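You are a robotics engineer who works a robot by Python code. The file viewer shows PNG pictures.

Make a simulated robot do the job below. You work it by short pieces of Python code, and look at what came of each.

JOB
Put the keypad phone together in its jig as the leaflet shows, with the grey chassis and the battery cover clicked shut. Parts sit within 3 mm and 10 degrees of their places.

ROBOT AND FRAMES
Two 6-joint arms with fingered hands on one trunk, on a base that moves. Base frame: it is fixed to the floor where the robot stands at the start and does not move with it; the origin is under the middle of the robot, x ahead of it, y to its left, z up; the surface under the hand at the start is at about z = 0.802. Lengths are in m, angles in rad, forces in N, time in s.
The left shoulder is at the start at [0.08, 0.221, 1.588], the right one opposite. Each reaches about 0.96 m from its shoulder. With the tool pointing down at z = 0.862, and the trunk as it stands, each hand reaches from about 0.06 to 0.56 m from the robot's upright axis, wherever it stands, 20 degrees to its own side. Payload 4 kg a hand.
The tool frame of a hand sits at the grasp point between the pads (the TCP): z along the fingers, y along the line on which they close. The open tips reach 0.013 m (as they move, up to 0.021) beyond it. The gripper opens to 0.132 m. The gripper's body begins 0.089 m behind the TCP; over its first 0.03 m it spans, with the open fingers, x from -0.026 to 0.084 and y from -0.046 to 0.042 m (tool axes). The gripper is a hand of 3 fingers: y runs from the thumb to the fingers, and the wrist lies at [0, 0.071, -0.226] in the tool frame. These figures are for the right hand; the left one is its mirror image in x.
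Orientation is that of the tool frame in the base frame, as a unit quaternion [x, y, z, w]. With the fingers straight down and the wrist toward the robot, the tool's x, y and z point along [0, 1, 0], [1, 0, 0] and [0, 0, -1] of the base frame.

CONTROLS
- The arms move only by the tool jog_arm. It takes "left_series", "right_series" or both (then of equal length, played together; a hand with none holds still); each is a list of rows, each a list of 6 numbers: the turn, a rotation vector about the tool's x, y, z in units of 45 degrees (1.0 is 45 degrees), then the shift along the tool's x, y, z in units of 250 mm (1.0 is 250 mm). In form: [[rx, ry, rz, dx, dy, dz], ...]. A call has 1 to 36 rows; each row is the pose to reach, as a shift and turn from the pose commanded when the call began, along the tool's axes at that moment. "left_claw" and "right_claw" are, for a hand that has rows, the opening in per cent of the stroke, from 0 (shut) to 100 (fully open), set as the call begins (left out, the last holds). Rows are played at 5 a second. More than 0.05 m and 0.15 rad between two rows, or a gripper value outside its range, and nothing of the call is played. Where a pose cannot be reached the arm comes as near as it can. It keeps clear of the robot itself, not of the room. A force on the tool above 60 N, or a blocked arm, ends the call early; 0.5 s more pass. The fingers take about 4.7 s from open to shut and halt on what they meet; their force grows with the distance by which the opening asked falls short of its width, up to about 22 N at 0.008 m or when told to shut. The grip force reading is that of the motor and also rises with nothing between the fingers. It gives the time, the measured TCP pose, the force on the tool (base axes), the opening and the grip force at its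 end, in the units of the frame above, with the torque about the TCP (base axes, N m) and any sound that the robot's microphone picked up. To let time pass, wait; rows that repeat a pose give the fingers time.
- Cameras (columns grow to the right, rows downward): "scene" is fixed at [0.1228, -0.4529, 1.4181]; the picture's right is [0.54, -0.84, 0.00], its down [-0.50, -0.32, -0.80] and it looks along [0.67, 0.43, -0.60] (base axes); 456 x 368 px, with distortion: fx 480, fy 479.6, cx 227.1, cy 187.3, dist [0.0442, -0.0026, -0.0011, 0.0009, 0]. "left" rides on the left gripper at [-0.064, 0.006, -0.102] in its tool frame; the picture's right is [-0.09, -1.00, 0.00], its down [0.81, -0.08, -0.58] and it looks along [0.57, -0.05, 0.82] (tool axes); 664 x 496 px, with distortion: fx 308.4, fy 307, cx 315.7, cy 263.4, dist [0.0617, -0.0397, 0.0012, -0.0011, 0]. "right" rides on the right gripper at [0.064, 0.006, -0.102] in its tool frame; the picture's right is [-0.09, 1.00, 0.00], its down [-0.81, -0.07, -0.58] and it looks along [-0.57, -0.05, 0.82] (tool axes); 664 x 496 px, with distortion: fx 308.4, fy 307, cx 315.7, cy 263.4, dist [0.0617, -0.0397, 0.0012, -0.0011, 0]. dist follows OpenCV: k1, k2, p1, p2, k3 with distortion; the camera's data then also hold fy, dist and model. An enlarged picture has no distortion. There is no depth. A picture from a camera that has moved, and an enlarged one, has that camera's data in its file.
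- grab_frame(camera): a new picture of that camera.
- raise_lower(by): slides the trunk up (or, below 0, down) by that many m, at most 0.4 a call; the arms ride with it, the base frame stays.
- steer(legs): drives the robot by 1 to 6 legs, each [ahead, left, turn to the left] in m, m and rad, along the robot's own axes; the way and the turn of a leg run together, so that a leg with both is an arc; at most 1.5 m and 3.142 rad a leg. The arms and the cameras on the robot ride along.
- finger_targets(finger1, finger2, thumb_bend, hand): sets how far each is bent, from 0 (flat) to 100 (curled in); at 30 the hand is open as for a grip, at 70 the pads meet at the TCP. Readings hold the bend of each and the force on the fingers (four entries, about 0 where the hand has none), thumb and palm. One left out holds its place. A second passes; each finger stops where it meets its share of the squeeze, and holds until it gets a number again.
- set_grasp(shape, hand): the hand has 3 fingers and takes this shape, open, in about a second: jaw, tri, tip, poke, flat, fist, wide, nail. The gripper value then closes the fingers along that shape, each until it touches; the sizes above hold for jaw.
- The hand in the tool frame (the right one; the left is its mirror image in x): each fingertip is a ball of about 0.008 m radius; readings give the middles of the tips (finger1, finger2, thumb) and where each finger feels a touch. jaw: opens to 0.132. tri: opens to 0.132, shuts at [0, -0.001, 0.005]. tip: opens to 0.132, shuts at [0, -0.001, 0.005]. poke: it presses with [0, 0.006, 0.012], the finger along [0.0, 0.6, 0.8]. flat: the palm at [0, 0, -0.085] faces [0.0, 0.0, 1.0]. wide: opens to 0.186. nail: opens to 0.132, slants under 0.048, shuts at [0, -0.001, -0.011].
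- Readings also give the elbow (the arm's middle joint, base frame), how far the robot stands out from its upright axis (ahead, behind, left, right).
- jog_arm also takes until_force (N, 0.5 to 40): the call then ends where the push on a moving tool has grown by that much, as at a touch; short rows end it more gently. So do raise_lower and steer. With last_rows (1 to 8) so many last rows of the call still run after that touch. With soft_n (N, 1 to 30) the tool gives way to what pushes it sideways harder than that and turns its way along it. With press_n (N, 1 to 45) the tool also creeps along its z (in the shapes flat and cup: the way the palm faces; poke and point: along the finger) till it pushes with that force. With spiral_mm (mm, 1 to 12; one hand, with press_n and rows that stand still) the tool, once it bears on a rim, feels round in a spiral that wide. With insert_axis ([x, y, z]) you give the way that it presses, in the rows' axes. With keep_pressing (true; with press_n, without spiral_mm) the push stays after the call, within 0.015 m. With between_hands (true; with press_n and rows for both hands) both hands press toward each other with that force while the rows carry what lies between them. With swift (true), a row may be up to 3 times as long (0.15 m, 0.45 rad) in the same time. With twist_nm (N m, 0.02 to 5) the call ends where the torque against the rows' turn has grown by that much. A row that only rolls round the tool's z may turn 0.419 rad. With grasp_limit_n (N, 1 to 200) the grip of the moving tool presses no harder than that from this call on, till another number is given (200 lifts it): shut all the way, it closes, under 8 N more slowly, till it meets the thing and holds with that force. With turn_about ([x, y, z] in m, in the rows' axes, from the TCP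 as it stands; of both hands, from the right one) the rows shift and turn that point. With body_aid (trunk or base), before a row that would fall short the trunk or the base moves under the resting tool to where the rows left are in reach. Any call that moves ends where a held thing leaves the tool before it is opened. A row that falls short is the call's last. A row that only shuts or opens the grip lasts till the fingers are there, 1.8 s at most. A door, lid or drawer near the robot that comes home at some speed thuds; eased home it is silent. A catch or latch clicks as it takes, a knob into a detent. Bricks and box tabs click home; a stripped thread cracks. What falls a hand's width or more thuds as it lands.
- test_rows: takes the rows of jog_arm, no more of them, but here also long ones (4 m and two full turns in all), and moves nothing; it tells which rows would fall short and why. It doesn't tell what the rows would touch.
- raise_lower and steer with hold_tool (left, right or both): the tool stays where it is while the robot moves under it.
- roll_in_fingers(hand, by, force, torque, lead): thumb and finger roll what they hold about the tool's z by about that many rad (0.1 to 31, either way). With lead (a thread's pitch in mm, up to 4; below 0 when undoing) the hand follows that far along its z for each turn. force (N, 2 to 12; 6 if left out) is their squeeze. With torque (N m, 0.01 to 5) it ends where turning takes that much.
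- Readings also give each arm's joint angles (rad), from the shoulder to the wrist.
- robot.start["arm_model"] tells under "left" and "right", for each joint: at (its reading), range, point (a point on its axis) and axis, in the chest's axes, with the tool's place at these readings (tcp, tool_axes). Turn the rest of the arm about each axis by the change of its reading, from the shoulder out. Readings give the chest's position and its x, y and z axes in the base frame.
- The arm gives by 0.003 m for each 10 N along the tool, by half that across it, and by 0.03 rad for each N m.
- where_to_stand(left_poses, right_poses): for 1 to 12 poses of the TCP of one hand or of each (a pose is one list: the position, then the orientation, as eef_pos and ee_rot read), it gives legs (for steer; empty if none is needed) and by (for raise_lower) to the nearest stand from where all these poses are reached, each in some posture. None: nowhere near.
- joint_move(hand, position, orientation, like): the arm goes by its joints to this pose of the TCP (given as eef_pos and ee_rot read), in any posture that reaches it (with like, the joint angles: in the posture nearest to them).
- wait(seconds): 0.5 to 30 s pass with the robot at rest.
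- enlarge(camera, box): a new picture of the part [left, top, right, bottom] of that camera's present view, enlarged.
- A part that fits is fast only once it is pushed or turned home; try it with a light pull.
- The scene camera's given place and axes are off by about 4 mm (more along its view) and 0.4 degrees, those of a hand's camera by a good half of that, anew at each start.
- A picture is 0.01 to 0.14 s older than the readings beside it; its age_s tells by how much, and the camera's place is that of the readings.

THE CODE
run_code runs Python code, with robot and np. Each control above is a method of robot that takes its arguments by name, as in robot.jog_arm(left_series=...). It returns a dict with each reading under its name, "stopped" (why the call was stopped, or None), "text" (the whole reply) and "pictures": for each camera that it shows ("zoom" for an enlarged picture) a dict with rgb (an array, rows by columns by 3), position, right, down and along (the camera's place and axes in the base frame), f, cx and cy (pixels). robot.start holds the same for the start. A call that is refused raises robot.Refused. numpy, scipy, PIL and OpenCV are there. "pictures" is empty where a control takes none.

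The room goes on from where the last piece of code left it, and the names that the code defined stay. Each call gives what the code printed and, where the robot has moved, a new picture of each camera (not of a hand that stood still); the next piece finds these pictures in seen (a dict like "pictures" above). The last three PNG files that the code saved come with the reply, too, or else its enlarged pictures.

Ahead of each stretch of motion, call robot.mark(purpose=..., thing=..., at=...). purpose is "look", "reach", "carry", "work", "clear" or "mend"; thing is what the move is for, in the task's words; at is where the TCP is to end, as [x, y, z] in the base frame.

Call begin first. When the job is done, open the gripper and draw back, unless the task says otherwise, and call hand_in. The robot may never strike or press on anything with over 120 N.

Request:
begin()

```text
The code runs in /workdir/runs/start0.
clock: 0.0
left_eef_pos: [0.6435, 0.2263, 1.0137]
left_ee_rot: [0.707, 0.707, -0.001, -0.001]
left_force: [0.1, 0.1, -0.1]
left_ft_torque: [0.0, 0.01, -0.01]
left_gripper_width: 0.1317
left_finger_force: 0.1
left_shape: jaw
left_bend: [30.0, 30.0, 30.0]
left_finger forces: [0.1, 0.1, 0.1, 0.0, 0.0, 0.0]
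left_fingertips: [[-0.0115, 0.0742, 0.0045], [0.0121, 0.0742, 0.0047], [0.0005, -0.0746, 0.0038]]
left_joint angles: [0.009, 0.887, 0.0, 0.38, -0.007, -1.963, -0.009]
left_elbow: [0.3932, 0.2208, 1.3791]
right_eef_pos: [0.6054, -0.315, 0.9857]
right_ee_rot: [0.707, 0.707, 0.002, 0.001]
right_force: [0.0, 0.0, -0.1]
right_ft_torque: [-0.01, 0.0, 0.0]
right_gripper_width: 0.1321
right_finger_force: 0.0
right_shape: jaw
right_bend: [30.0, 30.0, 30.0]
right_finger forces: [0.0, 0.0, 0.1, 0.0, 0.0, 0.0]
right_fingertips: [[0.0123, 0.0739, 0.0054], [-0.0117, 0.0739, 0.0049], [-0.0001, -0.0745, 0.004]]
right_joint angles: [0.155, 0.71, 0.0, 0.634, -0.112, -2.025, -0.169]
right_elbow: [0.351, -0.2641, 1.3288]
trunk travel left (down, up): [-0.84, 0.0]
robot x, y, heading: [-0.0011, -0.0016, 0.005]
stands out: [0.77, 0.29, 0.293, 0.359]
chest position: [0.0064, -0.0012, 1.5869]
chest axes: [[1.0, 0.0, -0.0038], [0.0, 1.0, 0.0002], [0.0038, -0.0002, 1.0]]
at 0 s; pictures: scene, right, left
```

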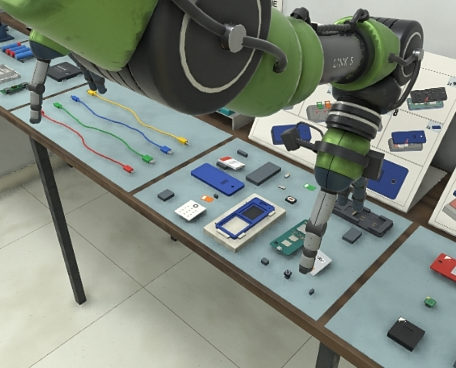

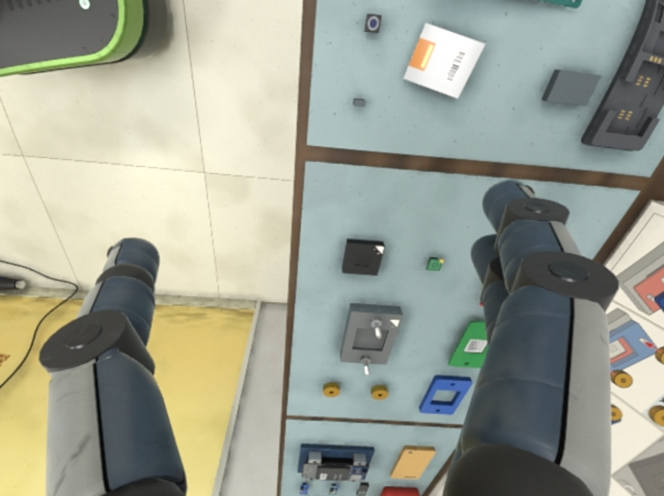

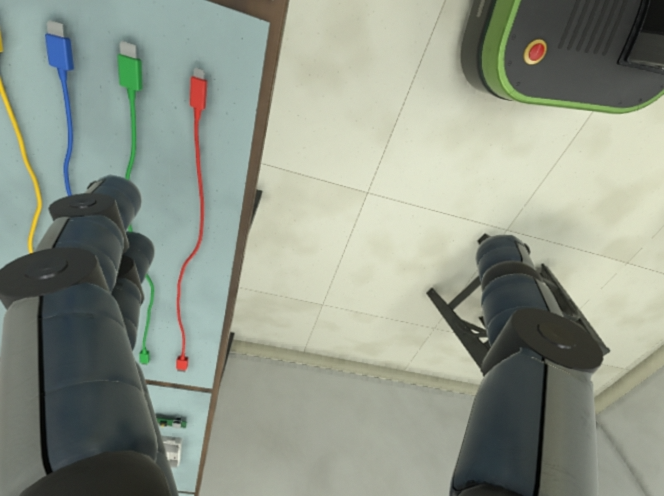

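```python
from PIL import Image
import cv2, json
print(robot.start.keys())
for k,v in robot.start['pictures'].items():
    print(k, {a:(b if a!='rgb' else b.shape) for a,b in v.items()})
def zoom(cam, box, name=None):
    r = robot.enlarge(camera=cam, box=box)
    p = r['pictures']['zoom']
    if name: Image.fromarray(p['rgb']).save(name)
    return p
z1=zoom('scene',[150,130,320,270],'z1.png')
z2=zoom('scene',[240,170,410,310],'z2.png')
z3=zoom('scene',[240,40,456,215],'z3.png')
print({a:(b if a!='rgb' else b.shape) for a,b in z1.items()})
print(robot.start['arm_model'])
```

```text
dict_keys(['stopped', 'text', 'clock', 'left_eef_pos', 'left_ee_rot', 'left_force', 'left_ft_torque', 'left_gripper_width', 'left_finger_force', 'left_shape', 'left_bend', 'left_finger forces', 'left_fingertips', 'left_joint angles', 'left_elbow', 'right_eef_pos', 'right_ee_rot', 'right_force', 'right_ft_torque', 'right_gripper_width', 'right_finger_force', 'right_shape', 'right_bend', 'right_finger forces', 'right_fingertips', 'right_joint angles', 'right_elbow', 'trunk travel left (down, up)', 'robot x, y, heading', 'stands out', 'chest position', 'chest axes', 'pictures', 'arm_model'])
scene {'position': array([ 0.1228, -0.4529,  1.4181]), 'right': array([ 0.5417, -0.8406,  0.    ]), 'down': array([-0.5026, -0.3239, -0.8016]), 'along': array([ 0.6738,  0.4342, -0.5979]), 'f': 480.0, 'cx': 227.1, 'cy': 187.3, 'fy': 479.6, 'dist': array([ 0.0442, -0.0026, -0.0011,  0.0009,  0.    ]), 'model': 'radial', 'age_s': 0.056, 'rgb': (368, 456, 3)}
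right {'position': array([ 0.6108, -0.2506,  1.0854]), 'right': array([ 0.9958, -0.0917,  0.0032]), 'down': array([-0.0767, -0.8143,  0.5754]), 'along': array([-0.0502, -0.5732, -0.8179]), 'f': 308.4, 'cx': 315.7, 'cy': 263.4, 'fy': 307.0, 'dist': array([ 0.0617, -0.0397,  0.0012, -0.0011,  0.    ]), 'model': 'radial', 'age_s': 0.04, 'rgb': (496, 664, 3)}
left {'position': array([0.6498, 0.1641, 1.1134]), 'right': array([-0.9956, -0.093 ,  0.0025]), 'down': array([-0.0745,  0.8137,  0.5765]), 'along': array([-0.0556,  0.5738, -0.8171]), 'f': 308.4, 'cx': 315.7, 'cy': 263.4, 'fy': 307.0, 'dist': array([ 0.0617, -0.0397,  0.0012, -0.0011,  0.    ]), 'model': 'radial', 'age_s': 0.049, 'rgb': (496, 664, 3)}
{'position': array([ 0.1228, -0.4529,  1.4181]), 'right': array([ 0.5417, -0.8406,  0.    ]), 'down': array([-0.5026, -0.3239, -0.8016]), 'along': array([ 0.6738,  0.4342, -0.5979]), 'f': 1276.6, 'cx': 207.0, 'cy': 152.4, 'age_s': 0.056, 'rgb': (373, 456, 3)}
{'left': {'at': [0.0096, 0.88715, 0.0, 0.38083, -0.00681, -1.96332, -0.00908], 'range': [[-1.8675, 1.8675], [-1.15192, 2.16421], [0.0, 0.0], [0.03491, 2.56563], [-2.86234, 2.86234], [-2.00713, 2.00713], [-3.00197, 3.00197]], 'point': [[0.0736, 0.2212, 0.104], [0.0739, 0.2212, 0.0004], [0.1614, 0.222, -0.0704], [0.3894, 0.2242, -0.2059], [0.4828, 0.225, -0.2744], [0.705, 0.2272, -0.3429], [0.6604, 0.2271, -0.3968]], 'axis': [[-0.0038, 0.0002, 1.0], [0.0096, -1.0, 0.0003], [0.0, 0.0, 0.0], [0.0096, -1.0, 0.0003], [-0.9556, -0.0091, 0.2946], [0.0076, -1.0, -0.0062], [0.6378, 0.0001, 0.7702]], 'slides': [False, False, False, False, False, False, False], 'tcp': [0.6358, 0.2272, -0.569], 'tool_axes': [[-0.0006, 1.0, 0.0004], [1.0, 0.0006, 0.0065], [0.0065, 0.0004, -1.0]]}, 'right': {'at': [0.15551, 0.71035, 0.0, 0.63373, -0.11083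, -2.02528, -0.1693], 'range': [[-1.8675, 1.8675], [-1.15192, 2.16421], [0.0, 0.0], [0.03491, 2.56563], [-2.86234, 2.86234], [-2.00713, 2.00713], [-3.00197, 3.00197]], 'point': [[0.0736, -0.2204, 0.1041], [0.0739, -0.2204, 0.0005], [0.1467, -0.2318, -0.0845], [0.3449, -0.2628, -0.258], [0.4421, -0.2781, -0.3193], [0.6661, -0.3132, -0.3707], [0.6218, -0.3132, -0.4249]], 'axis': [[0.0038, -0.0002, -1.0], [-0.1549, -0.9879, -0.0004], [0.0, 0.0, 0.0], [-0.1549, -0.9879, -0.0004], [0.9635, -0.151, -0.2212], [-0.1298, -0.9857, 0.1075], [-0.6335, -0.001, -0.7737]], 'slides': [False, False, False, False, False, False, False], 'tcp': [0.5982, -0.3134, -0.5972], 'tool_axes': [[-0.0005, 1.0, -0.0008], [0.9999, 0.0005, 0.0121], [0.0121, -0.0008, -0.9999]]}}
at 0 s; pictures: z1.png, z2.png, z3.png
```

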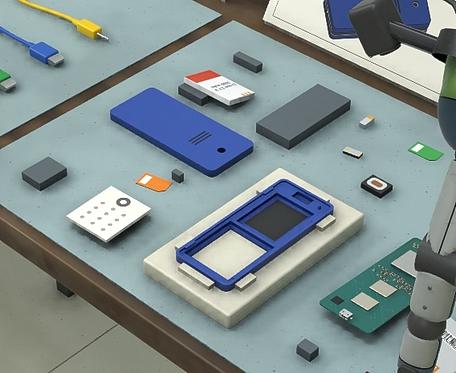

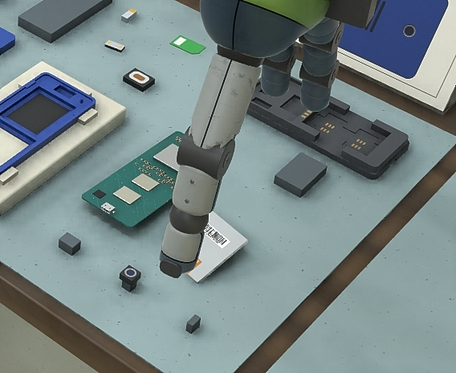

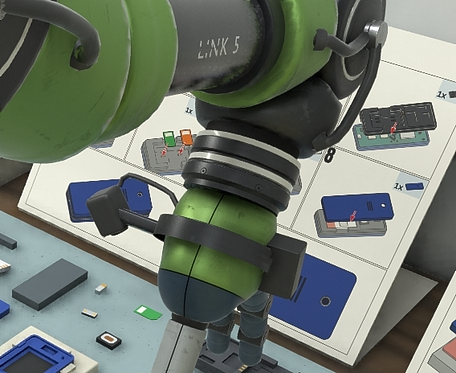

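```python
from scipy.spatial.transform import Rotation as Rot
def ray(p,u,v):
    if 'dist' in p:
        K=np.array([[p['f'],0,p['cx']],[0,p['fy'],p['cy']],[0,0,1]])
        x,y=cv2.undistortPoints(np.array([[[u,v]]],float),K,np.array(p['dist'])).ravel()
    else:
        x,y=(u-p['cx'])/p['f'],(v-p['cy'])/p.get('fy',p['f'])
    d=np.array(p['right'])*x+np.array(p['down'])*y+np.array(p['along'])
    return np.array(p['position']),d/np.linalg.norm(d)
def hit(p,u,v,z=0.802):
    o,d=ray(p,u,v); return o+d*(z-o[2])/d[2]
def proj(p,P):
    P=np.atleast_2d(P)-np.array(p['position'])
    x=P@np.array(p['right']);y=P@np.array(p['down']);z=P@np.array(p['along'])
    x=x/z;y=y/z
    if 'dist' in p:
        k1,k2,p1,p2,k3=p['dist'];r2=x*x+y*y
        f=1+k1*r2+k2*r2*r2+k3*r2**3
        x,y=x*f+2*p1*x*y+p2*(r2+2*x*x),y*f+p1*(r2+2*y*y)+2*p2*x*y
    return np.stack([x*p['f']+p['cx'],y*p.get('fy',p['f'])+p['cy']],-1)
def tile(ims,cols,name,s=1):
    ims=[cv2.resize(i,None,fx=s,fy=s,interpolation=cv2.INTER_CUBIC) if s!=1 else i for i in ims]
    h=max(i.shape[0] for i in ims);w=max(i.shape[1] for i in ims)
    rows=(len(ims)+cols-1)//cols
    o=np.zeros((rows*h,cols*w,3),np.uint8)
    for k,i in enumerate(ims):
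        o[(k//cols)*h:(k//cols)*h+i.shape[0],(k%cols)*w:(k%cols)*w+i.shape[1]]=i
    Image.fromarray(o).save(name)
def mosaic(cam,box,mag=6,name=None):
    # high-res, undistorted picture of box made of several enlargements
    W,H=(456,368) if cam=='scene' else (664,496)
    tw,th=W/mag,H/mag
    nx=int(np.ceil((box[2]-box[0])/(tw*0.9)));ny=int(np.ceil((box[3]-box[1])/(th*0.9)))
    ps=[]
    for j in range(ny):
        for i in range(nx):
            l=box[0]+(box[2]-box[0]-tw)*(i/(nx-1) if nx>1 else .5)
            t=box[1]+(box[3]-box[1]-th)*(j/(ny-1) if ny>1 else .5)
            l=min(max(l,0),W-tw);t=min(max(t,0),H-th)
            ps.append(zoom(cam,[int(round(l)),int(round(t)),int(round(l+tw)),int(round(t+th))]))
    f=float(np.median([p['f'] for p in ps]))
    x0=min((0-p['cx'])/p['f'] for p in ps);x1=max((p['rgb'].shape[1]-1-p['cx'])/p['f'] for p in ps)
    y0=min((0-p['cy'])/p['f'] for p in ps);y1=max((p['rgb'].shape[0]-1-p['cy'])/p['f'] for p in ps)
    w=int((x1-x0)*f);h=int((y1-y0)*f)
    out=np.zeros((h,w,3),np.float32);wt=np.zeros((h,w,1),np.float32)
    M={k:ps[0][k] for k in('position','right','down','along')};M.update(f=f,cx=-x0*f,cy=-y0*f)
    for p in ps:
        s=f/p['f'];A=np.array([[s,0,M['cx']-s*p['cx']],[0,s,M['cy']-s*p['cy']]])
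        out+=cv2.warpAffine(p['rgb'].astype(np.float32),A,(w,h))
        wt+=cv2.warpAffine(np.ones(p['rgb'].shape[:2],np.float32),A,(w,h))[...,None]
    M['rgb']=np.clip(out/np.maximum(wt,1e-3),0,255).astype(np.uint8)
    if name: Image.fromarray(M['rgb']).save(name)
    return M
S0=mosaic('scene',[150,135,400,305],6,'s0.png')
print(S0['rgb'].shape,S0['f'])
L0=mosaic('scene',[245,50,456,215],6,'l0.png')
```

```text
(1026, 1495, 3) 2883.9
at 0 s; pictures: s0.png, l0.png
```

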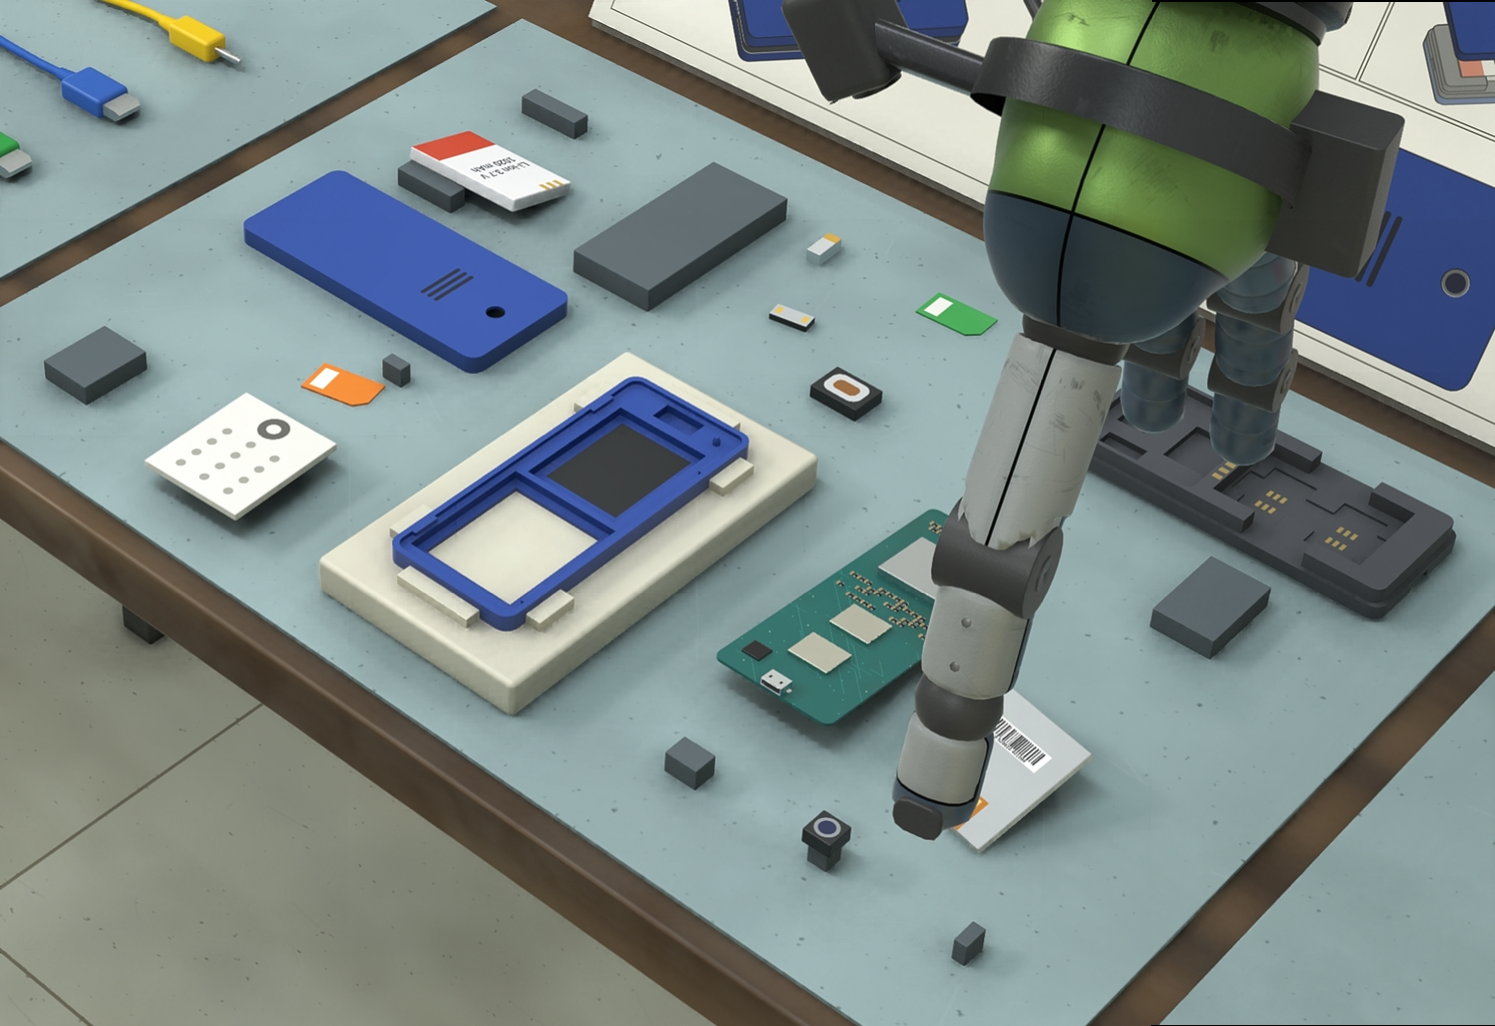

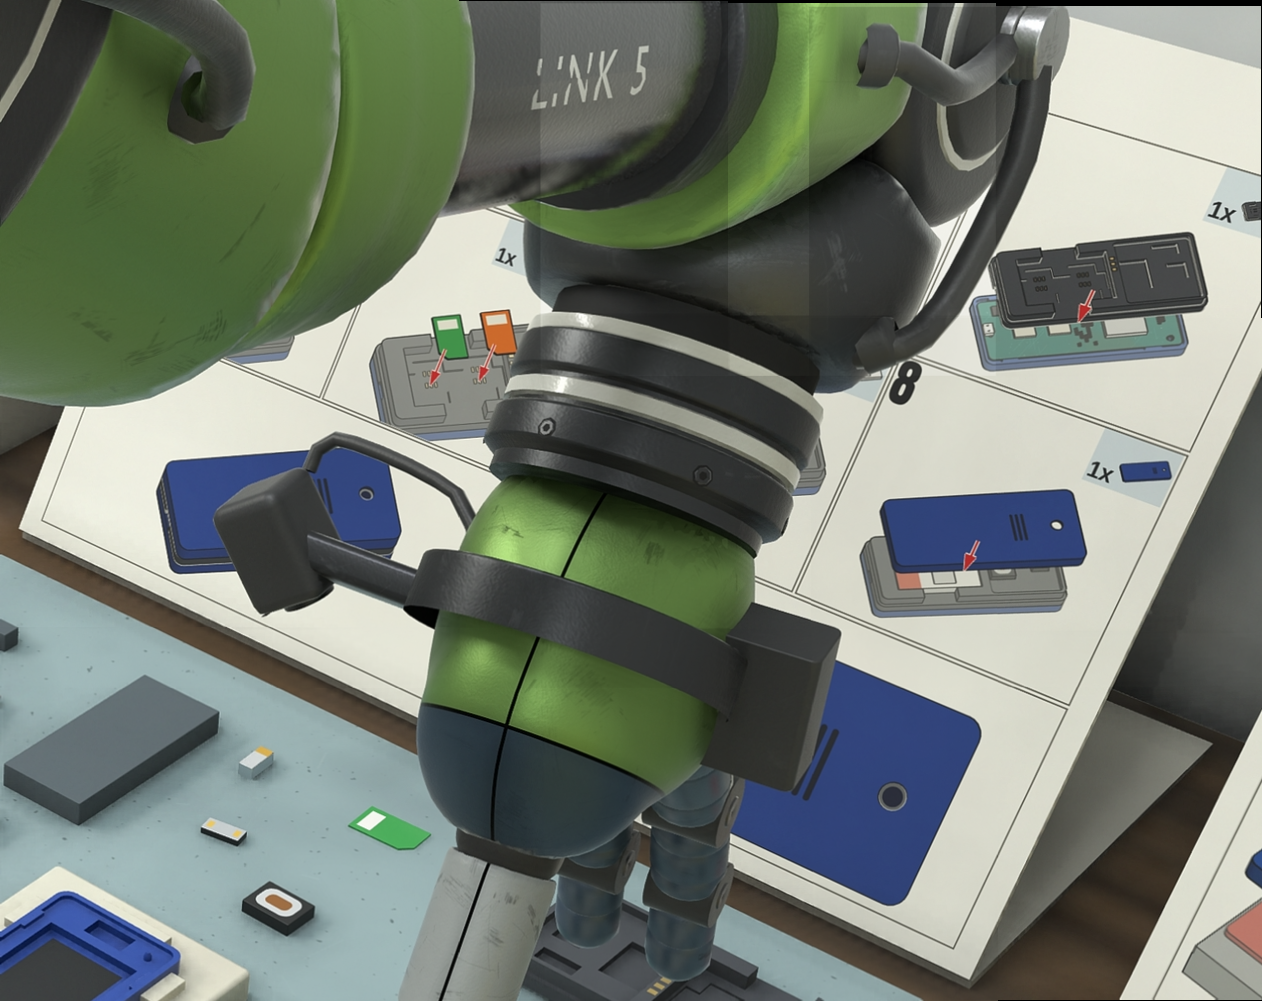

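```python
np.set_printoptions(precision=4,suppress=True,linewidth=160)
pts={'jig bottom':([(322,588),(512,714),(817,487)],0.802),
'jig top':([(321,560),(512,683),(818,459),(628,352)],0.814),
'shell':([(390,543),(510,622),(753,437),(635,373)],0.822),
'keypad':([(146,461),(235,516),(336,445),(246,394)],0.813),
'cover':([(241,220),(474,361),(571,299),(338,167)],0.809),
'pcb':([(714,659),(829,726),(935,507)],0.812),
'display':([(980,849),(1090,753),(1014,690)],0.813),
'chassis':([(1378,600),(1458,521)],0.811),
'battery':([(412,146),(513,203),(570,180),(470,131)],0.815),
'simO':([(343,385)],0.803),'simG':([(957,314)],0.803),'ear':([(792,315)],0.805),'spk':([(846,386)],0.806),'vib':([(824,244)],0.806),'cam':([(826,827)],0.815),
'mat':([(522,20),(0,303),(0,440),(860,1024),(1087,1024),(1494,610)],0.802)}
for k,(l,z) in pts.items():
    print(k,[hit(S0,u,v,z)[:2].round(4).tolist() for u,v in l])
print('leaflet',hit(L0,22,535,0.8),hit(L0,970,985,0.8),hit(L0,1212,743,0.8))
R0=mosaic('right',[320,0,664,170],4,'r0.png')
```

```text
jig bottom [[0.6721, -0.0457], [0.6569, -0.1264], [0.8016, -0.155]]
jig top [[0.6719, -0.0459], [0.6576, -0.1258], [0.8013, -0.1545], [0.8176, -0.0729]]
shell [[0.6829, -0.0648], [0.6725, -0.1156], [0.7909, -0.1354], [0.7996, -0.0858]]
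keypad [[0.6818, 0.0313], [0.6753, -0.0098], [0.7224, -0.0165], [0.7283, 0.0247]]
cover [[0.8153, 0.091], [0.79, -0.0275], [0.8392, -0.037], [0.8637, 0.081]]
pcb [[0.7014, -0.1707], [0.6947, -0.213], [0.8023, -0.1965]]
display [[0.6732, -0.2713], [0.7251, -0.2825], [0.7372, -0.253]]
chassis [[0.8375, -0.3311], [0.8882, -0.3404]]
battery [[0.8835, 0.0603], [0.8718, 0.0078], [0.8962, -0.0021], [0.9042, 0.0474]]
simO [[0.7606, 0.0074]]
simG [[0.9132, -0.1535]]
ear [[0.8783, -0.1054]]
spk [[0.8507, -0.1406]]
vib [[0.9223, -0.0955]]
cam [[0.6554, -0.2318]]
mat [[1.0036, 0.0856], [0.7341, 0.1391], [0.674, 0.0885], [0.6077, -0.2675], [0.6408, -0.3188], [0.8633, -0.3615]]
leaflet [1.0199 0.0617 0.8   ] [ 0.9415 -0.3513  0.8   ] [ 1.1305 -0.3858  0.8   ]
at 0 s; pictures: r0.png
```

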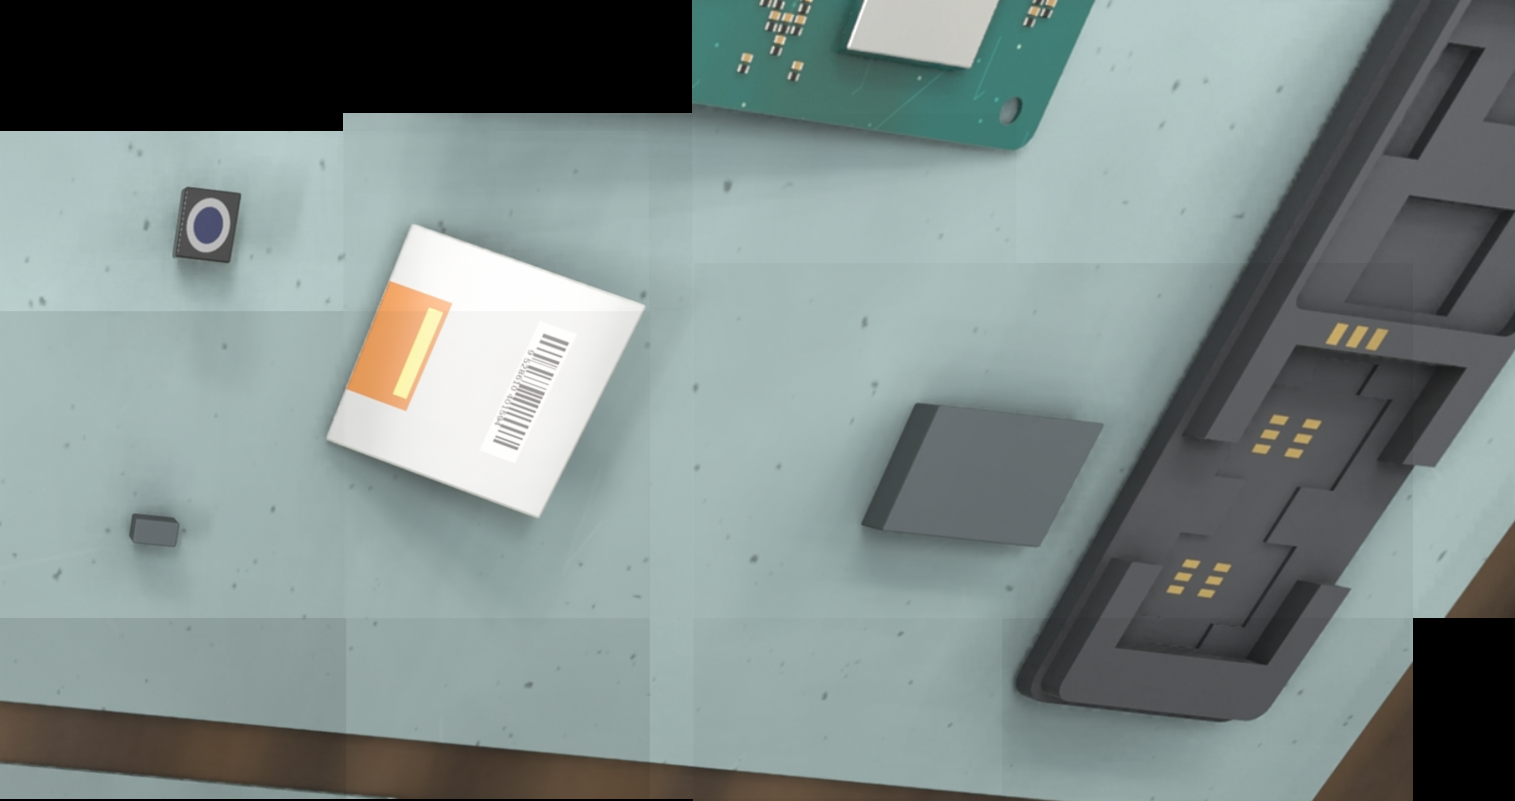

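```python
from scipy.optimize import least_squares
AM=robot.start['arm_model']
def fk(h,q,pts=False):
    m=AM[h];R=np.eye(3);t=np.zeros(3);P=[]
    for i in range(7):
        a=np.array(m['axis'][i]);p=np.array(m['point'][i])
        P.append(R@p+t)
        if np.linalg.norm(a)<.5: continue
        Ri=Rot.from_rotvec(a/np.linalg.norm(a)*(q[i]-m['at'][i])).as_matrix()
        t=t+R@(p-Ri@p);R=R@Ri
    T=R@np.array(m['tcp'])+t;RR=R@np.array(m['tool_axes']).T
    return (T,RR,np.array(P)) if pts else (T,RR)
IDX=[0,1,3,4,5,6]
def ik(h,p,R,q0):
    rg=np.array(AM[h]['range'])[IDX]
    def f(x):
        q=np.zeros(7);q[IDX]=x;T,RR=fk(h,q)
        return np.r_[T-p,0.3*Rot.from_matrix(RR@R.T).as_rotvec()]
    s=least_squares(f,np.clip(np.array(q0)[IDX],rg[:,0]+1e-4,rg[:,1]-1e-4),bounds=(rg[:,0],rg[:,1]),max_nfev=60)
    q=np.zeros(7);q[IDX]=s.x
    return q,np.linalg.norm(s.fun)
RD=np.array([[0,1,0],[1,0,0],[0,0,-1.]]).T
def Rz(a): return Rot.from_euler('z',a,degrees=True).as_matrix()
def Rdown(yaw): return Rz(yaw)@RD   # yaw: direction of tool y in the base frame, degrees
P=robot.start['pictures']
print('leg',hit(P['scene'],80,302,0))
for z in (0.15,0.25,0.35):
    print(z,'base',hit(P['left'],462,50,z),hit(P['left'],560,112,z),hit(P['right'],146,20,z),hit(P['right'],60,70,z))
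print('edge',hit(P['left'],268,120,0.8),hit(P['left'],215,420,0.8),hit(P['right'],302,20,0.8),hit(P['right'],282,400,0.8))
print('leg2', ray(P['scene'],330,350), hit(P['left'],258,200,0))
A=mosaic('scene',[0,0,456,368],2.5,'a.png')
```

```text
leg [0.8222 0.6501 0.    ]
0.15 base [0.2767 0.1449 0.15  ] [-0.0483  0.2589  0.15  ] [ 0.2226 -0.1707  0.15  ] [-0.0334 -0.2472  0.15  ]
0.25 base [0.3154 0.1469 0.25  ] [0.0241 0.2491 0.25  ] [ 0.2641 -0.1793  0.25  ] [ 0.0355 -0.2476  0.25  ]
0.35 base [0.3542 0.1489 0.35  ] [0.0966 0.2392 0.35  ] [ 0.3056 -0.1878  0.35  ] [ 0.1043 -0.2479  0.35  ]
edge [0.6876 0.2254 0.8   ] [0.7835 0.7623 0.8   ] [ 0.6033 -0.2363  0.8   ] [ 0.5143 -0.7155  0.8   ]
leg2 (array([ 0.1228, -0.4529,  1.4181]), array([ 0.5755,  0.1357, -0.8064])) [0.8224 0.6681 0.    ]
at 0 s; pictures: a.png
```

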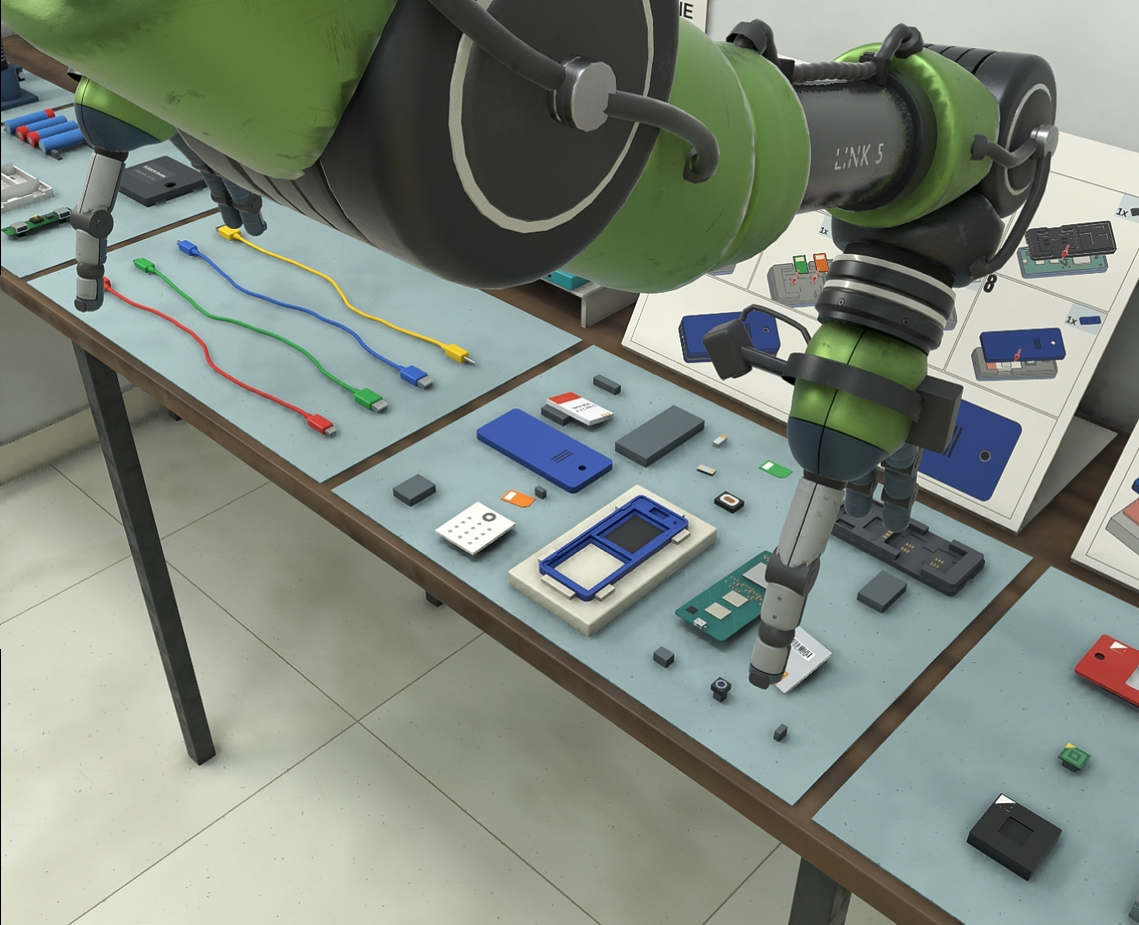

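```python
TH=-10.2
def uv2(u,v,z=0): return Rz(TH)@np.array([u,v,z])
def to_uv(p): return Rz(-TH)@np.array(p)
places={'jig':(0.743,0.032),'keypad':(0.69,0.132),'display':(0.74,-0.133),'ear':(0.883,0.052),'pcb':(0.773,-0.069),'chassis':(0.908,-0.118),'cam':(0.686,-0.112),'vib':(0.925,0.069),'simG':(0.926,0.011),'simO':(0.747,0.142),'bat':(0.87,0.185)}
def scan(h,bu,bv,drop,pl,z=0.815):
    sg=-1 if h=='left' else 1
    p=np.array([pl[0]-bu-0.007,pl[1]-bv,z-(1.587-drop)])
    out=[];q=np.array(AM[h]['at'])
    for yaw in (0,45,90,135,180):
        q,e=ik(h,p,Rdown(sg*yaw),q)
        if yaw%90==0: out.append(('%4d '%(sg*yaw))+(str(q[IDX].round(2)) if e<1e-3 else 'X%.3f'%e))
    return out
for bu,drop in ((0.27,0.1),(0.27,0.18)):
    print('----',bu,drop)
    for h,names in (('left',['jig','keypad','ear','vib','simG','simO','bat']),('right',['jig','display','pcb','chassis','cam','ear','simG'])):
        for n in names: print(h,n,*scan(h,bu,0.03,drop,places[n]))
```

```text
---- 0.27 0.1
left jig    0 [-0.44  0.42  0.89  0.3  -1.95  0.46]  -90 [-0.64  0.33  1.03 -0.56 -1.79 -0.94] -180 [-0.6   0.04  1.43 -0.47 -0.92 -2.36]
left keypad    0 X0.027  -90 [-0.51  0.04  1.43 -0.61 -1.81 -1.1 ] -180 [-0.42 -0.22  1.68 -0.36 -0.85 -2.57]
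left ear    0 X0.045  -90 X0.020 -180 X0.042
left vib    0 X0.068  -90 X0.040 -180 X0.019
left simG    0 X0.081  -90 X0.058 -180 X0.003
left simO    0 X0.013  -90 [-0.43  0.17  1.26 -0.63 -1.73 -1.15] -180 [-0.32 -0.09  1.56 -0.28 -0.83 -2.69]
left bat    0 X0.018  -90 [-0.26  0.53  0.71 -0.67 -1.49 -1.17] -180 [-0.15  0.22  1.19 -0.14 -0.73 -2.92]
right jig    0 [-0.45  0.43  0.88  0.31 -1.95  0.47]   90 [-0.64  0.34  1.02 -0.55 -1.79 -0.93]  180 [-0.61  0.04  1.42 -0.48 -0.92 -2.35]
right display    0 X0.022   90 [-0.32  0.09  1.36 -0.66 -1.68 -1.25]  180 [-0.18 -0.14  1.61 -0.16 -0.79 -2.89]
right pcb    0 [-0.24  0.41  0.92  0.17 -2.01  0.26]   90 [-0.43  0.26  1.15 -0.63 -1.71 -1.13]  180 [-0.33 -0.01  1.48 -0.29 -0.82 -2.68]
right chassis    0 X0.043   90 X0.006  180 X0.049
right cam    0 X0.033   90 [-0.42 -0.02  1.49 -0.64 -1.76 -1.18]  180 [-0.29 -0.26  1.72 -0.26 -0.8  -2.73]
right ear    0 X0.054   90 X0.034  180 X0.029
right simG    0 X0.072   90 X0.046  180 X0.014
---- 0.27 0.18
left jig    0 X0.053  -90 X0.001 -180 [-0.6   0.02  1.68 -0.41 -1.13 -2.47]
left keypad    0 X0.087  -90 [-0.51  0.01  1.69 -0.66 -2.   -1.25] -180 [-0.42 -0.24  1.94 -0.3  -1.07 -2.66]
left ear    0 X0.010  -90 [-0.47  0.69  0.69 -0.62 -1.71 -1.09] -180 [-0.41  0.33  1.27 -0.31 -0.98 -2.64]
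left vib    0 X0.034  -90 X0.005 -180 X0.061
left simG    0 X0.047  -90 X0.023 -180 X0.044
left simO    0 X0.081  -90 [-0.43  0.14  1.54 -0.67 -1.93 -1.3 ] -180 [-0.32 -0.11  1.81 -0.24 -1.05 -2.77]
left bat    0 X0.011  -90 [-0.26  0.44  1.11 -0.68 -1.72 -1.36] -180 [-0.15  0.19  1.47 -0.11 -0.97 -2.96]
right jig    0 X0.052   90 X0.001  180 [-0.61  0.02  1.68 -0.41 -1.13 -2.47]
right display    0 X0.089   90 [-0.32  0.07  1.62 -0.69 -1.87 -1.4 ]  180 [-0.18 -0.16  1.86 -0.13 -1.02 -2.93]
right pcb    0 X0.067   90 [-0.43  0.22  1.43 -0.67 -1.91 -1.29]  180 [-0.33 -0.03  1.73 -0.24 -1.05 -2.76]
right chassis    0 X0.008   90 X0.029  180 X0.093
right cam    0 X0.093   90 [-0.42 -0.04  1.75 -0.68 -1.94 -1.33]  180 [-0.29 -0.29  1.98 -0.22 -1.03 -2.8 ]
right ear    0 X0.020   90 [-0.53  0.84  0.39 -0.59 -1.63 -0.95]  180 X0.071
right simG    0 X0.039   90 X0.011  180 X0.055
at 0 s; pictures: none, as the robot has not moved
```

```python
def guess(h,yaw):
    a=abs(yaw)
    return np.array([-0.4,0.3,0,1.1,-0.6,-1.7,-1.1]) if a<135 else np.array([-0.3,0.1,0,1.4,-0.3,-0.9,-2.6])
def chk(h,bu,bv,drop,pl,yaw,z,R=None):
    p=np.array([pl[0]-bu-0.007,pl[1]-bv,z-(1.587-drop)])
    q,e=ik(h,p,Rdown(yaw) if R is None else R,guess(h,yaw))
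    return q,e
need=[('right','keypad',90),('right','display',90),('right','pcb',90),('right','jig',90),('right','jig',180),('right','ear',180),('right','chassis',180),('right','cam',180),('right','cam',90),('right','vib',90),('right','vib',180),('right','simG',180),('right','simO',180),('left','vib',-90),('left','bat',-180),('left','jig',-90),('left','keypad',-90)]
for bu in (0.24,0.27,0.30):
  for drop in (0.04,0.09,0.14):
    s=[]
    for h,n,y in need:
        r=''
        for z in (0.81,0.87):
            q,e=chk(h,bu,0.035,drop,places[n],y,z)
            r+=('X%d '%(e*1000) if e>1e-3 else ('(%.2f,%.2f)'%(q[3],q[5]) if (q[3]<0.5 or q[5]<-1.93) else '.'))
        if r!='..': s.append(f'{h[0]}-{n}{y}:{r}')
    print(bu,drop,*s)
```

```text
0.24 0.04 r-keypad90:X16 . r-jig90:X1 . r-ear180:X25 . r-chassis180:X8 . r-vib90:X112 X82  r-vib180:X56 X20  r-simG180:X41 X5  l-vib-90:X93 X62  l-jig-90:X4 .
0.24 0.09 r-keypad90:.(0.97,-1.94) r-ear180:(0.47,-0.54). r-vib90:X87 X60  r-vib180:X26 (0.48,-0.63) r-simG180:X11 . l-vib-90:X67 X39 
0.24 0.14 r-keypad90:.X20  r-jig90:.(1.28,-2.00) r-cam90:.(1.72,-1.95) r-vib90:X64 X40  r-vib180:(0.30,-0.54). l-vib-90:X44 X19  l-jig-90:.(1.26,-2.00) l-keypad-90:.(1.64,-2.01)
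0.27 0.04 r-keypad90:X4 . r-ear180:X7 . r-vib90:X95 X64  r-vib180:X37 X1  r-simG180:X22 . l-vib-90:X75 X44 
0.27 0.09 r-keypad90:.(1.09,-1.99) r-vib90:X69 X41  r-vib180:X7 . l-vib-90:X49 X20 
0.27 0.14 r-keypad90:(1.04,-1.96)X33  r-pcb90:.(1.48,-1.94) r-jig90:.X10  r-cam90:.(1.80,-1.97) r-vib90:X46 X21  l-vib-90:X25 (0.24,-1.53) l-jig-90:.X11  l-keypad-90:.X7 
0.3 0.04 r-vib90:X78 X47  r-vib180:X19 . r-simG180:X3 . l-vib-90:X58 X26 
0.3 0.09 r-keypad90:.X9  r-jig90:.(1.32,-1.97) r-vib90:X52 X23  l-vib-90:X31 X2  l-jig-90:.(1.31,-1.97) l-keypad-90:.(1.65,-1.95)
0.3 0.14 r-keypad90:X1 X46  r-pcb90:.(1.58,-1.97) r-jig90:(1.29,-1.94)X22  r-cam90:.(1.87,-1.99) r-vib90:X28 X3  l-vib-90:X6 . l-jig-90:(1.27,-1.94)X23  l-keypad-90:.X14
at 0 s; pictures: none, as the robot has not moved
```

```python
ST=dict(robot.start)
def upd(r):
    global ST
    ST.update({k:v for k,v in r.items()}); return r
def pose(h): return np.array(ST[h+'_eef_pos'],float),Rot.from_quat(ST[h+'_ee_rot']).as_matrix()
def Rt(yaw,tilt=0): # yaw relative to table; tilt: fingers lean forward (toward +u)
    return Rz(TH)@Rot.from_euler('y',-tilt,degrees=True).as_matrix()@Rdown(yaw)
def sample(p0,R0,wps,n=None,vmax=0.04,wmax=0.13,blend=0.3):
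    # poly-line through the waypoints with rounded corners and eased speed
    Ps=[p0]+[np.array(w[0],float) for w in wps];Rs=[R0]+[w[1] for w in wps]
    L=[max(np.linalg.norm(Ps[i+1]-Ps[i])/(wps[i][2] if len(wps[i])>2 else vmax),Rot.from_matrix(Rs[i].T@Rs[i+1]).magnitude()/wmax,1e-3) for i in range(len(wps))]
    c=np.r_[0,np.cumsum(L)];N=600;s=np.linspace(0,c[-1],N)
    X=[]
    for t in s:
        i=min(np.searchsorted(c,t,side='right')-1,len(L)-1);f=(t-c[i])/L[i]
        R=Rs[i]@Rot.from_rotvec(f*Rot.from_matrix(Rs[i].T@Rs[i+1]).as_rotvec()).as_matrix()
        q=Rot.from_matrix(R).as_quat()
        if X and q@X[-1][3:]<0:q=-q
        X.append(np.r_[Ps[i]+f*(Ps[i+1]-Ps[i]),q])
    X=np.array(X)
    if len(L)>1:
        k=max(1,int(min(1.5,blend*2*min(L))/c[-1]*N))
        Xp=np.r_[2*X[0]-X[k:0:-1],X,2*X[-1]-X[-2:-k-2:-1]]
        X=np.stack([np.convolve(Xp[:,j],np.ones(2*k+1)/(2*k+1),'valid') for j in range(7)],1)
    if n is None: n=max(2,int(np.ceil(c[-1]+2.2)))
    w=np.minimum(1,np.minimum(np.arange(1,n+1)/3.0,np.arange(n,0,-1)/3.0));f=np.cumsum(w)/w.sum()
    out=[]
    for t in f:
        x=np.array([np.interp(t*(N-1),np.arange(N),X[:,j]) for j in range(7)])
        out.append((x[:3],Rot.from_quat(x[3:]).as_matrix()))
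    return out
def rows_of(p0,R0,seq):
    return [np.r_[Rot.from_matrix(R0.T@R).as_rotvec()/(np.pi/4),R0.T@(p-p0)/0.25].tolist() for p,R in seq]
def mkrows(h,wps,**k):
    p0,R0=pose(h);return rows_of(p0,R0,sample(p0,R0,wps,**k))
def show(h):
    p,R=pose(h);Ru=Rz(-TH)@R
    print(h,'t',ST['clock'],'uvz',to_uv(p).round(4),'yaw %.2f'%np.degrees(np.arctan2(Ru[1,1],Ru[0,1])),'zaxis',Ru[:,2].round(4),'F',ST[h+'_force'],'T',ST[h+'_ft_torque'],'w',ST[h+'_gripper_width'],'gf',ST[h+'_finger_force'],ST[h+'_finger forces'],'stopped',ST['stopped'])
CAMT={'right':(np.array([0.064,0.006,-0.102]),np.array([[-0.09,1,0],[-0.81,-0.07,-0.58],[-0.57,-0.05,0.82]]).T),'left':(np.array([-0.064,0.006,-0.102]),np.array([[-0.09,-1,0],[0.81,-0.08,-0.58],[0.57,-0.05,0.82]]).T)}
def vcam(h,p,R):
    t,C=CAMT[h];C=R@C
    return dict(position=p+R@t,right=C[:,0],down=C[:,1],along=C[:,2],f=308.4,fy=307,cx=315.7,cy=263.4)
leaf=[uv2(0.993,-0.18,0.8),uv2(0.993,0.24,0.8),uv2(1.185,0.24,1.04),uv2(1.185,-0.18,1.04)]
pr,Rr=uv2(0.67,-0.08,1.0),Rt(100,20)
print(proj(vcam('right',pr,Rr),leaf).round())
pl,Rl=uv2(0.67,0.36,0.97),Rt(-135)
print(proj(vcam('left',pl,Rl),[uv2(0.68,0.032,0.82),uv2(0.80,0.032,0.82),uv2(0.69,0.132,0.81)]).round())
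for bu in (0,0.15,0.3):
    print(chk('right',bu,0.035*bu/0.3,0,(0.67,-0.08),100,1.0,Rz(-TH)@Rr),chk('left',bu,0.035*bu/.3,0,(0.67,0.36),-135,0.97))
rr=mkrows('right',[(pr,Rr)],n=22);rl=mkrows('left',[(pl,Rl)],n=22)
print(robot.test_rows(left_series=rl,right_series=rr)['text'])
```

```text
[[241. 265.]
 [495. 283.]
 [476. 458.]
 [230. 448.]]
[[110. 332.]
 [192. 378.]
 [170. 291.]]
(array([-0.3987,  0.4685,  0.    ,  1.0258, -0.8214, -1.4281, -1.1253]), np.float64(2.822291000841823e-08)) (array([ 0.1641,  0.4917,  0.    ,  0.9517, -0.4945, -0.9107, -2.3213]), np.float64(6.185766357114541e-11))
(array([-0.5046,  0.0441,  0.    ,  1.6142, -0.8197, -1.6174, -1.1729]), np.float64(4.930510406194215e-14)) (array([ 0.1825,  0.0339,  0.    ,  1.5902, -0.4309, -1.0644, -2.4375]), np.float64(4.59150418641505e-12))
(array([-0.7222, -0.3119,  0.    ,  1.9591, -0.8183, -1.7686, -1.0156]), np.float64(1.2375597651768173e-10)) (array([ 0.2236, -0.3671,  0.    ,  1.9641, -0.4139, -1.0228, -2.468 ]), np.float64(2.6867723731581382e-12))
left hand would fall short: row 3, 4, 5, 6, 7, 8, 9, 10, 11 (row 3: the arm is stretched; short by 0.007 m and 0.122 rad; another posture of the arm reaches the last pose; with body_aid the robot looks for a place from which the rows are in reach)
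left fingertips at the last pose, as now bent (base frame): [[0.652, 0.204, 0.967], [0.666, 0.184, 0.967], [0.781, 0.279, 0.968]]
right fingertips at the last pose, as now bent (base frame): [[0.635, -0.122, 0.988], [0.657, -0.122, 0.996], [0.644, -0.271, 1.002]]
at 0 s; pictures: scene
```

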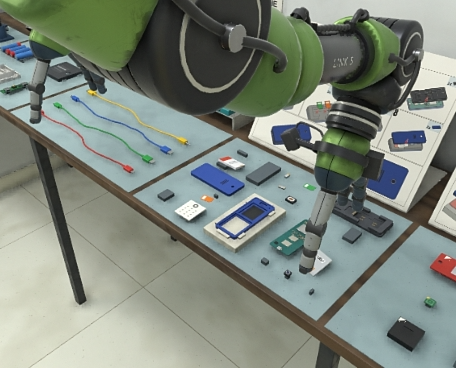

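```python
pl,Rl=uv2(0.63,0.37,0.98),Rt(-146)
print(proj(vcam('left',pl-[0,0,0.05],Rl),[uv2(0.68,0.032,0.82),uv2(0.80,0.032,0.82),uv2(0.69,0.132,0.81)]).round())
for bu in (0,0.3): print(chk('left',bu,0.035*bu/.3,0,(0.63,0.37),-146,0.98))
rl=mkrows('left',[(uv2(0.585,0.352,1.01),Rt(-65)),(pl,Rl)],n=24);rr=mkrows('right',[(pr,Rr)],n=24)
t=robot.test_rows(left_series=rl,right_series=rr)['text'];print(t)
if 'fall short' not in t:
    robot.mark(purpose='reach',thing='phone parts, reading the leaflet on the way',at=pr.tolist())
    r=upd(robot.jog_arm(left_series=rl,right_series=rr));print(r['text']);show('left');show('right')
```

```text
[[173. 399.]
 [256. 430.]
 [223. 356.]]
(array([ 0.2203,  0.3364,  0.    ,  1.2222, -0.2999, -0.9209, -2.6659]), np.float64(4.260705563994421e-13))
(array([ 0.3754, -0.4796,  0.    ,  2.0671, -0.1784, -0.9121, -2.8647]), np.float64(9.86269937449222e-13))
every row is in reach
left fingertips at the last pose, as now bent (base frame): [[0.61, 0.234, 0.977], [0.619, 0.212, 0.977], [0.751, 0.284, 0.978]]
right fingertips at the last pose, as now bent (base frame): [[0.635, -0.122, 0.988], [0.657, -0.122, 0.996], [0.644, -0.271, 1.002]]
clock: 6.3
left_eef_pos: [0.6831, 0.2528, 0.9824]
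left_ee_rot: [0.839, -0.544, -0.001, -0.001]
left_force: [0.2, 0.1, -0.7]
left_ft_torque: [0.01, 0.0, 0.01]
left_gripper_width: 0.1317
left_finger_force: 0.1
left_shape: jaw
left_bend: [30.0, 30.0, 30.0]
left_finger forces: [0.1, 0.0, 0.0, 0.0, 0.0, 0.1]
left_fingertips: [[-0.0115, 0.0742, 0.0045], [0.0121, 0.0742, 0.0047], [0.0005, -0.0746, 0.0038]]
left_joint angles: [0.003, 0.44, 0.0, 1.08, -0.344, -0.892, -2.599]
left_elbow: [0.2736, 0.2221, 1.2656]
right_eef_pos: [0.6441, -0.196, 1.0004]
right_ee_rot: [0.0, 0.985, -0.033, 0.171]
right_force: [0.3, -0.2, 0.5]
right_ft_torque: [0.01, -0.03, 0.02]
right_gripper_width: 0.1321
right_finger_force: 0.1
right_shape: jaw
right_bend: [30.0, 30.0, 30.0]
right_finger forces: [0.0, 0.0, 0.0, 0.0, 0.0, 0.1]
right_fingertips: [[0.0123, 0.0739, 0.0054], [-0.0117, 0.0739, 0.0049], [-0.0001, -0.0745, 0.004]]
right_joint angles: [-0.222, 0.325, 0.0, 1.257, -0.82, -1.484, -1.187]
right_elbow: [0.231, -0.1849, 1.2477]
left joints allow a turn about the tool's z of: [0.175, -1.222]
right joints allow a turn about the tool's z of: [4.538, -1.571]
trunk travel left (down, up): [-0.84, 0.0]
robot x, y, heading: [-0.0011, -0.0016, 0.005]
stands out: [0.765, 0.29, 0.335, 0.306]
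chest position: [0.004, 0.001, 1.5883]
chest axes: [[1.0, 0.0, -0.003], [0.0, 1.0, -0.0002], [0.003, 0.0002, 1.0]]
left t 6.3 uvz [0.6275 0.3698 0.9824] yaw -145.72 zaxis [-0.0011  0.0026 -1.    ] F [0.2, 0.1, -0.7] T [0.01, 0.0, 0.01] w 0.1317 gf 0.1 [0.1, 0.0, 0.0, 0.0, 0.0, 0.1] stopped None
right t 6.3 uvz [ 0.6686 -0.0788  1.0004] yaw 99.55 zaxis [ 0.3429 -0.0043 -0.9394] F [0.3, -0.2, 0.5] T [0.01, -0.03, 0.02] w 0.1321 gf 0.1 [0.0, 0.0, 0.0, 0.0, 0.0, 0.1] stopped None
at 6 s; pictures: scene, right, left
```

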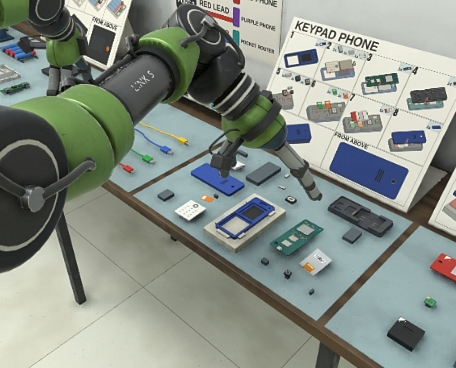

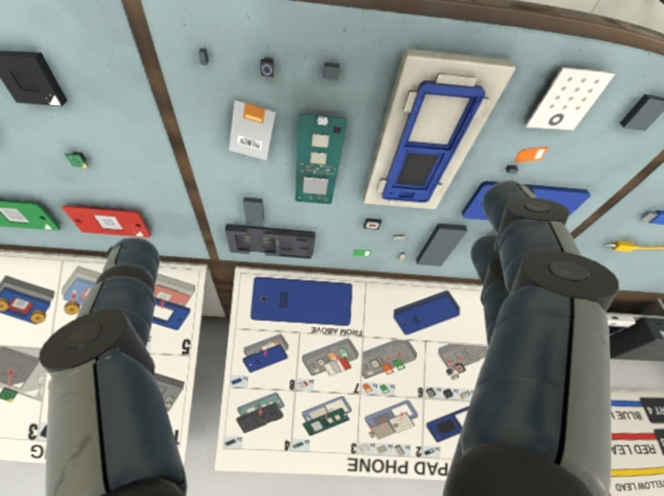

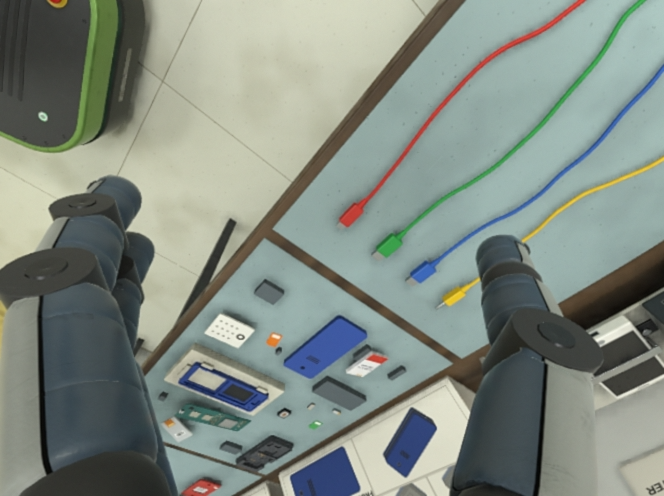

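```python
L1=mosaic('scene',[260,15,456,212],6,'l1.png')
L2=mosaic('right',[215,262,500,480],6)
Image.fromarray(L2['rgb'][::-1,::-1]).save('l2.png')
```

```text
at 6 s; pictures: l1.png, l2.png
```

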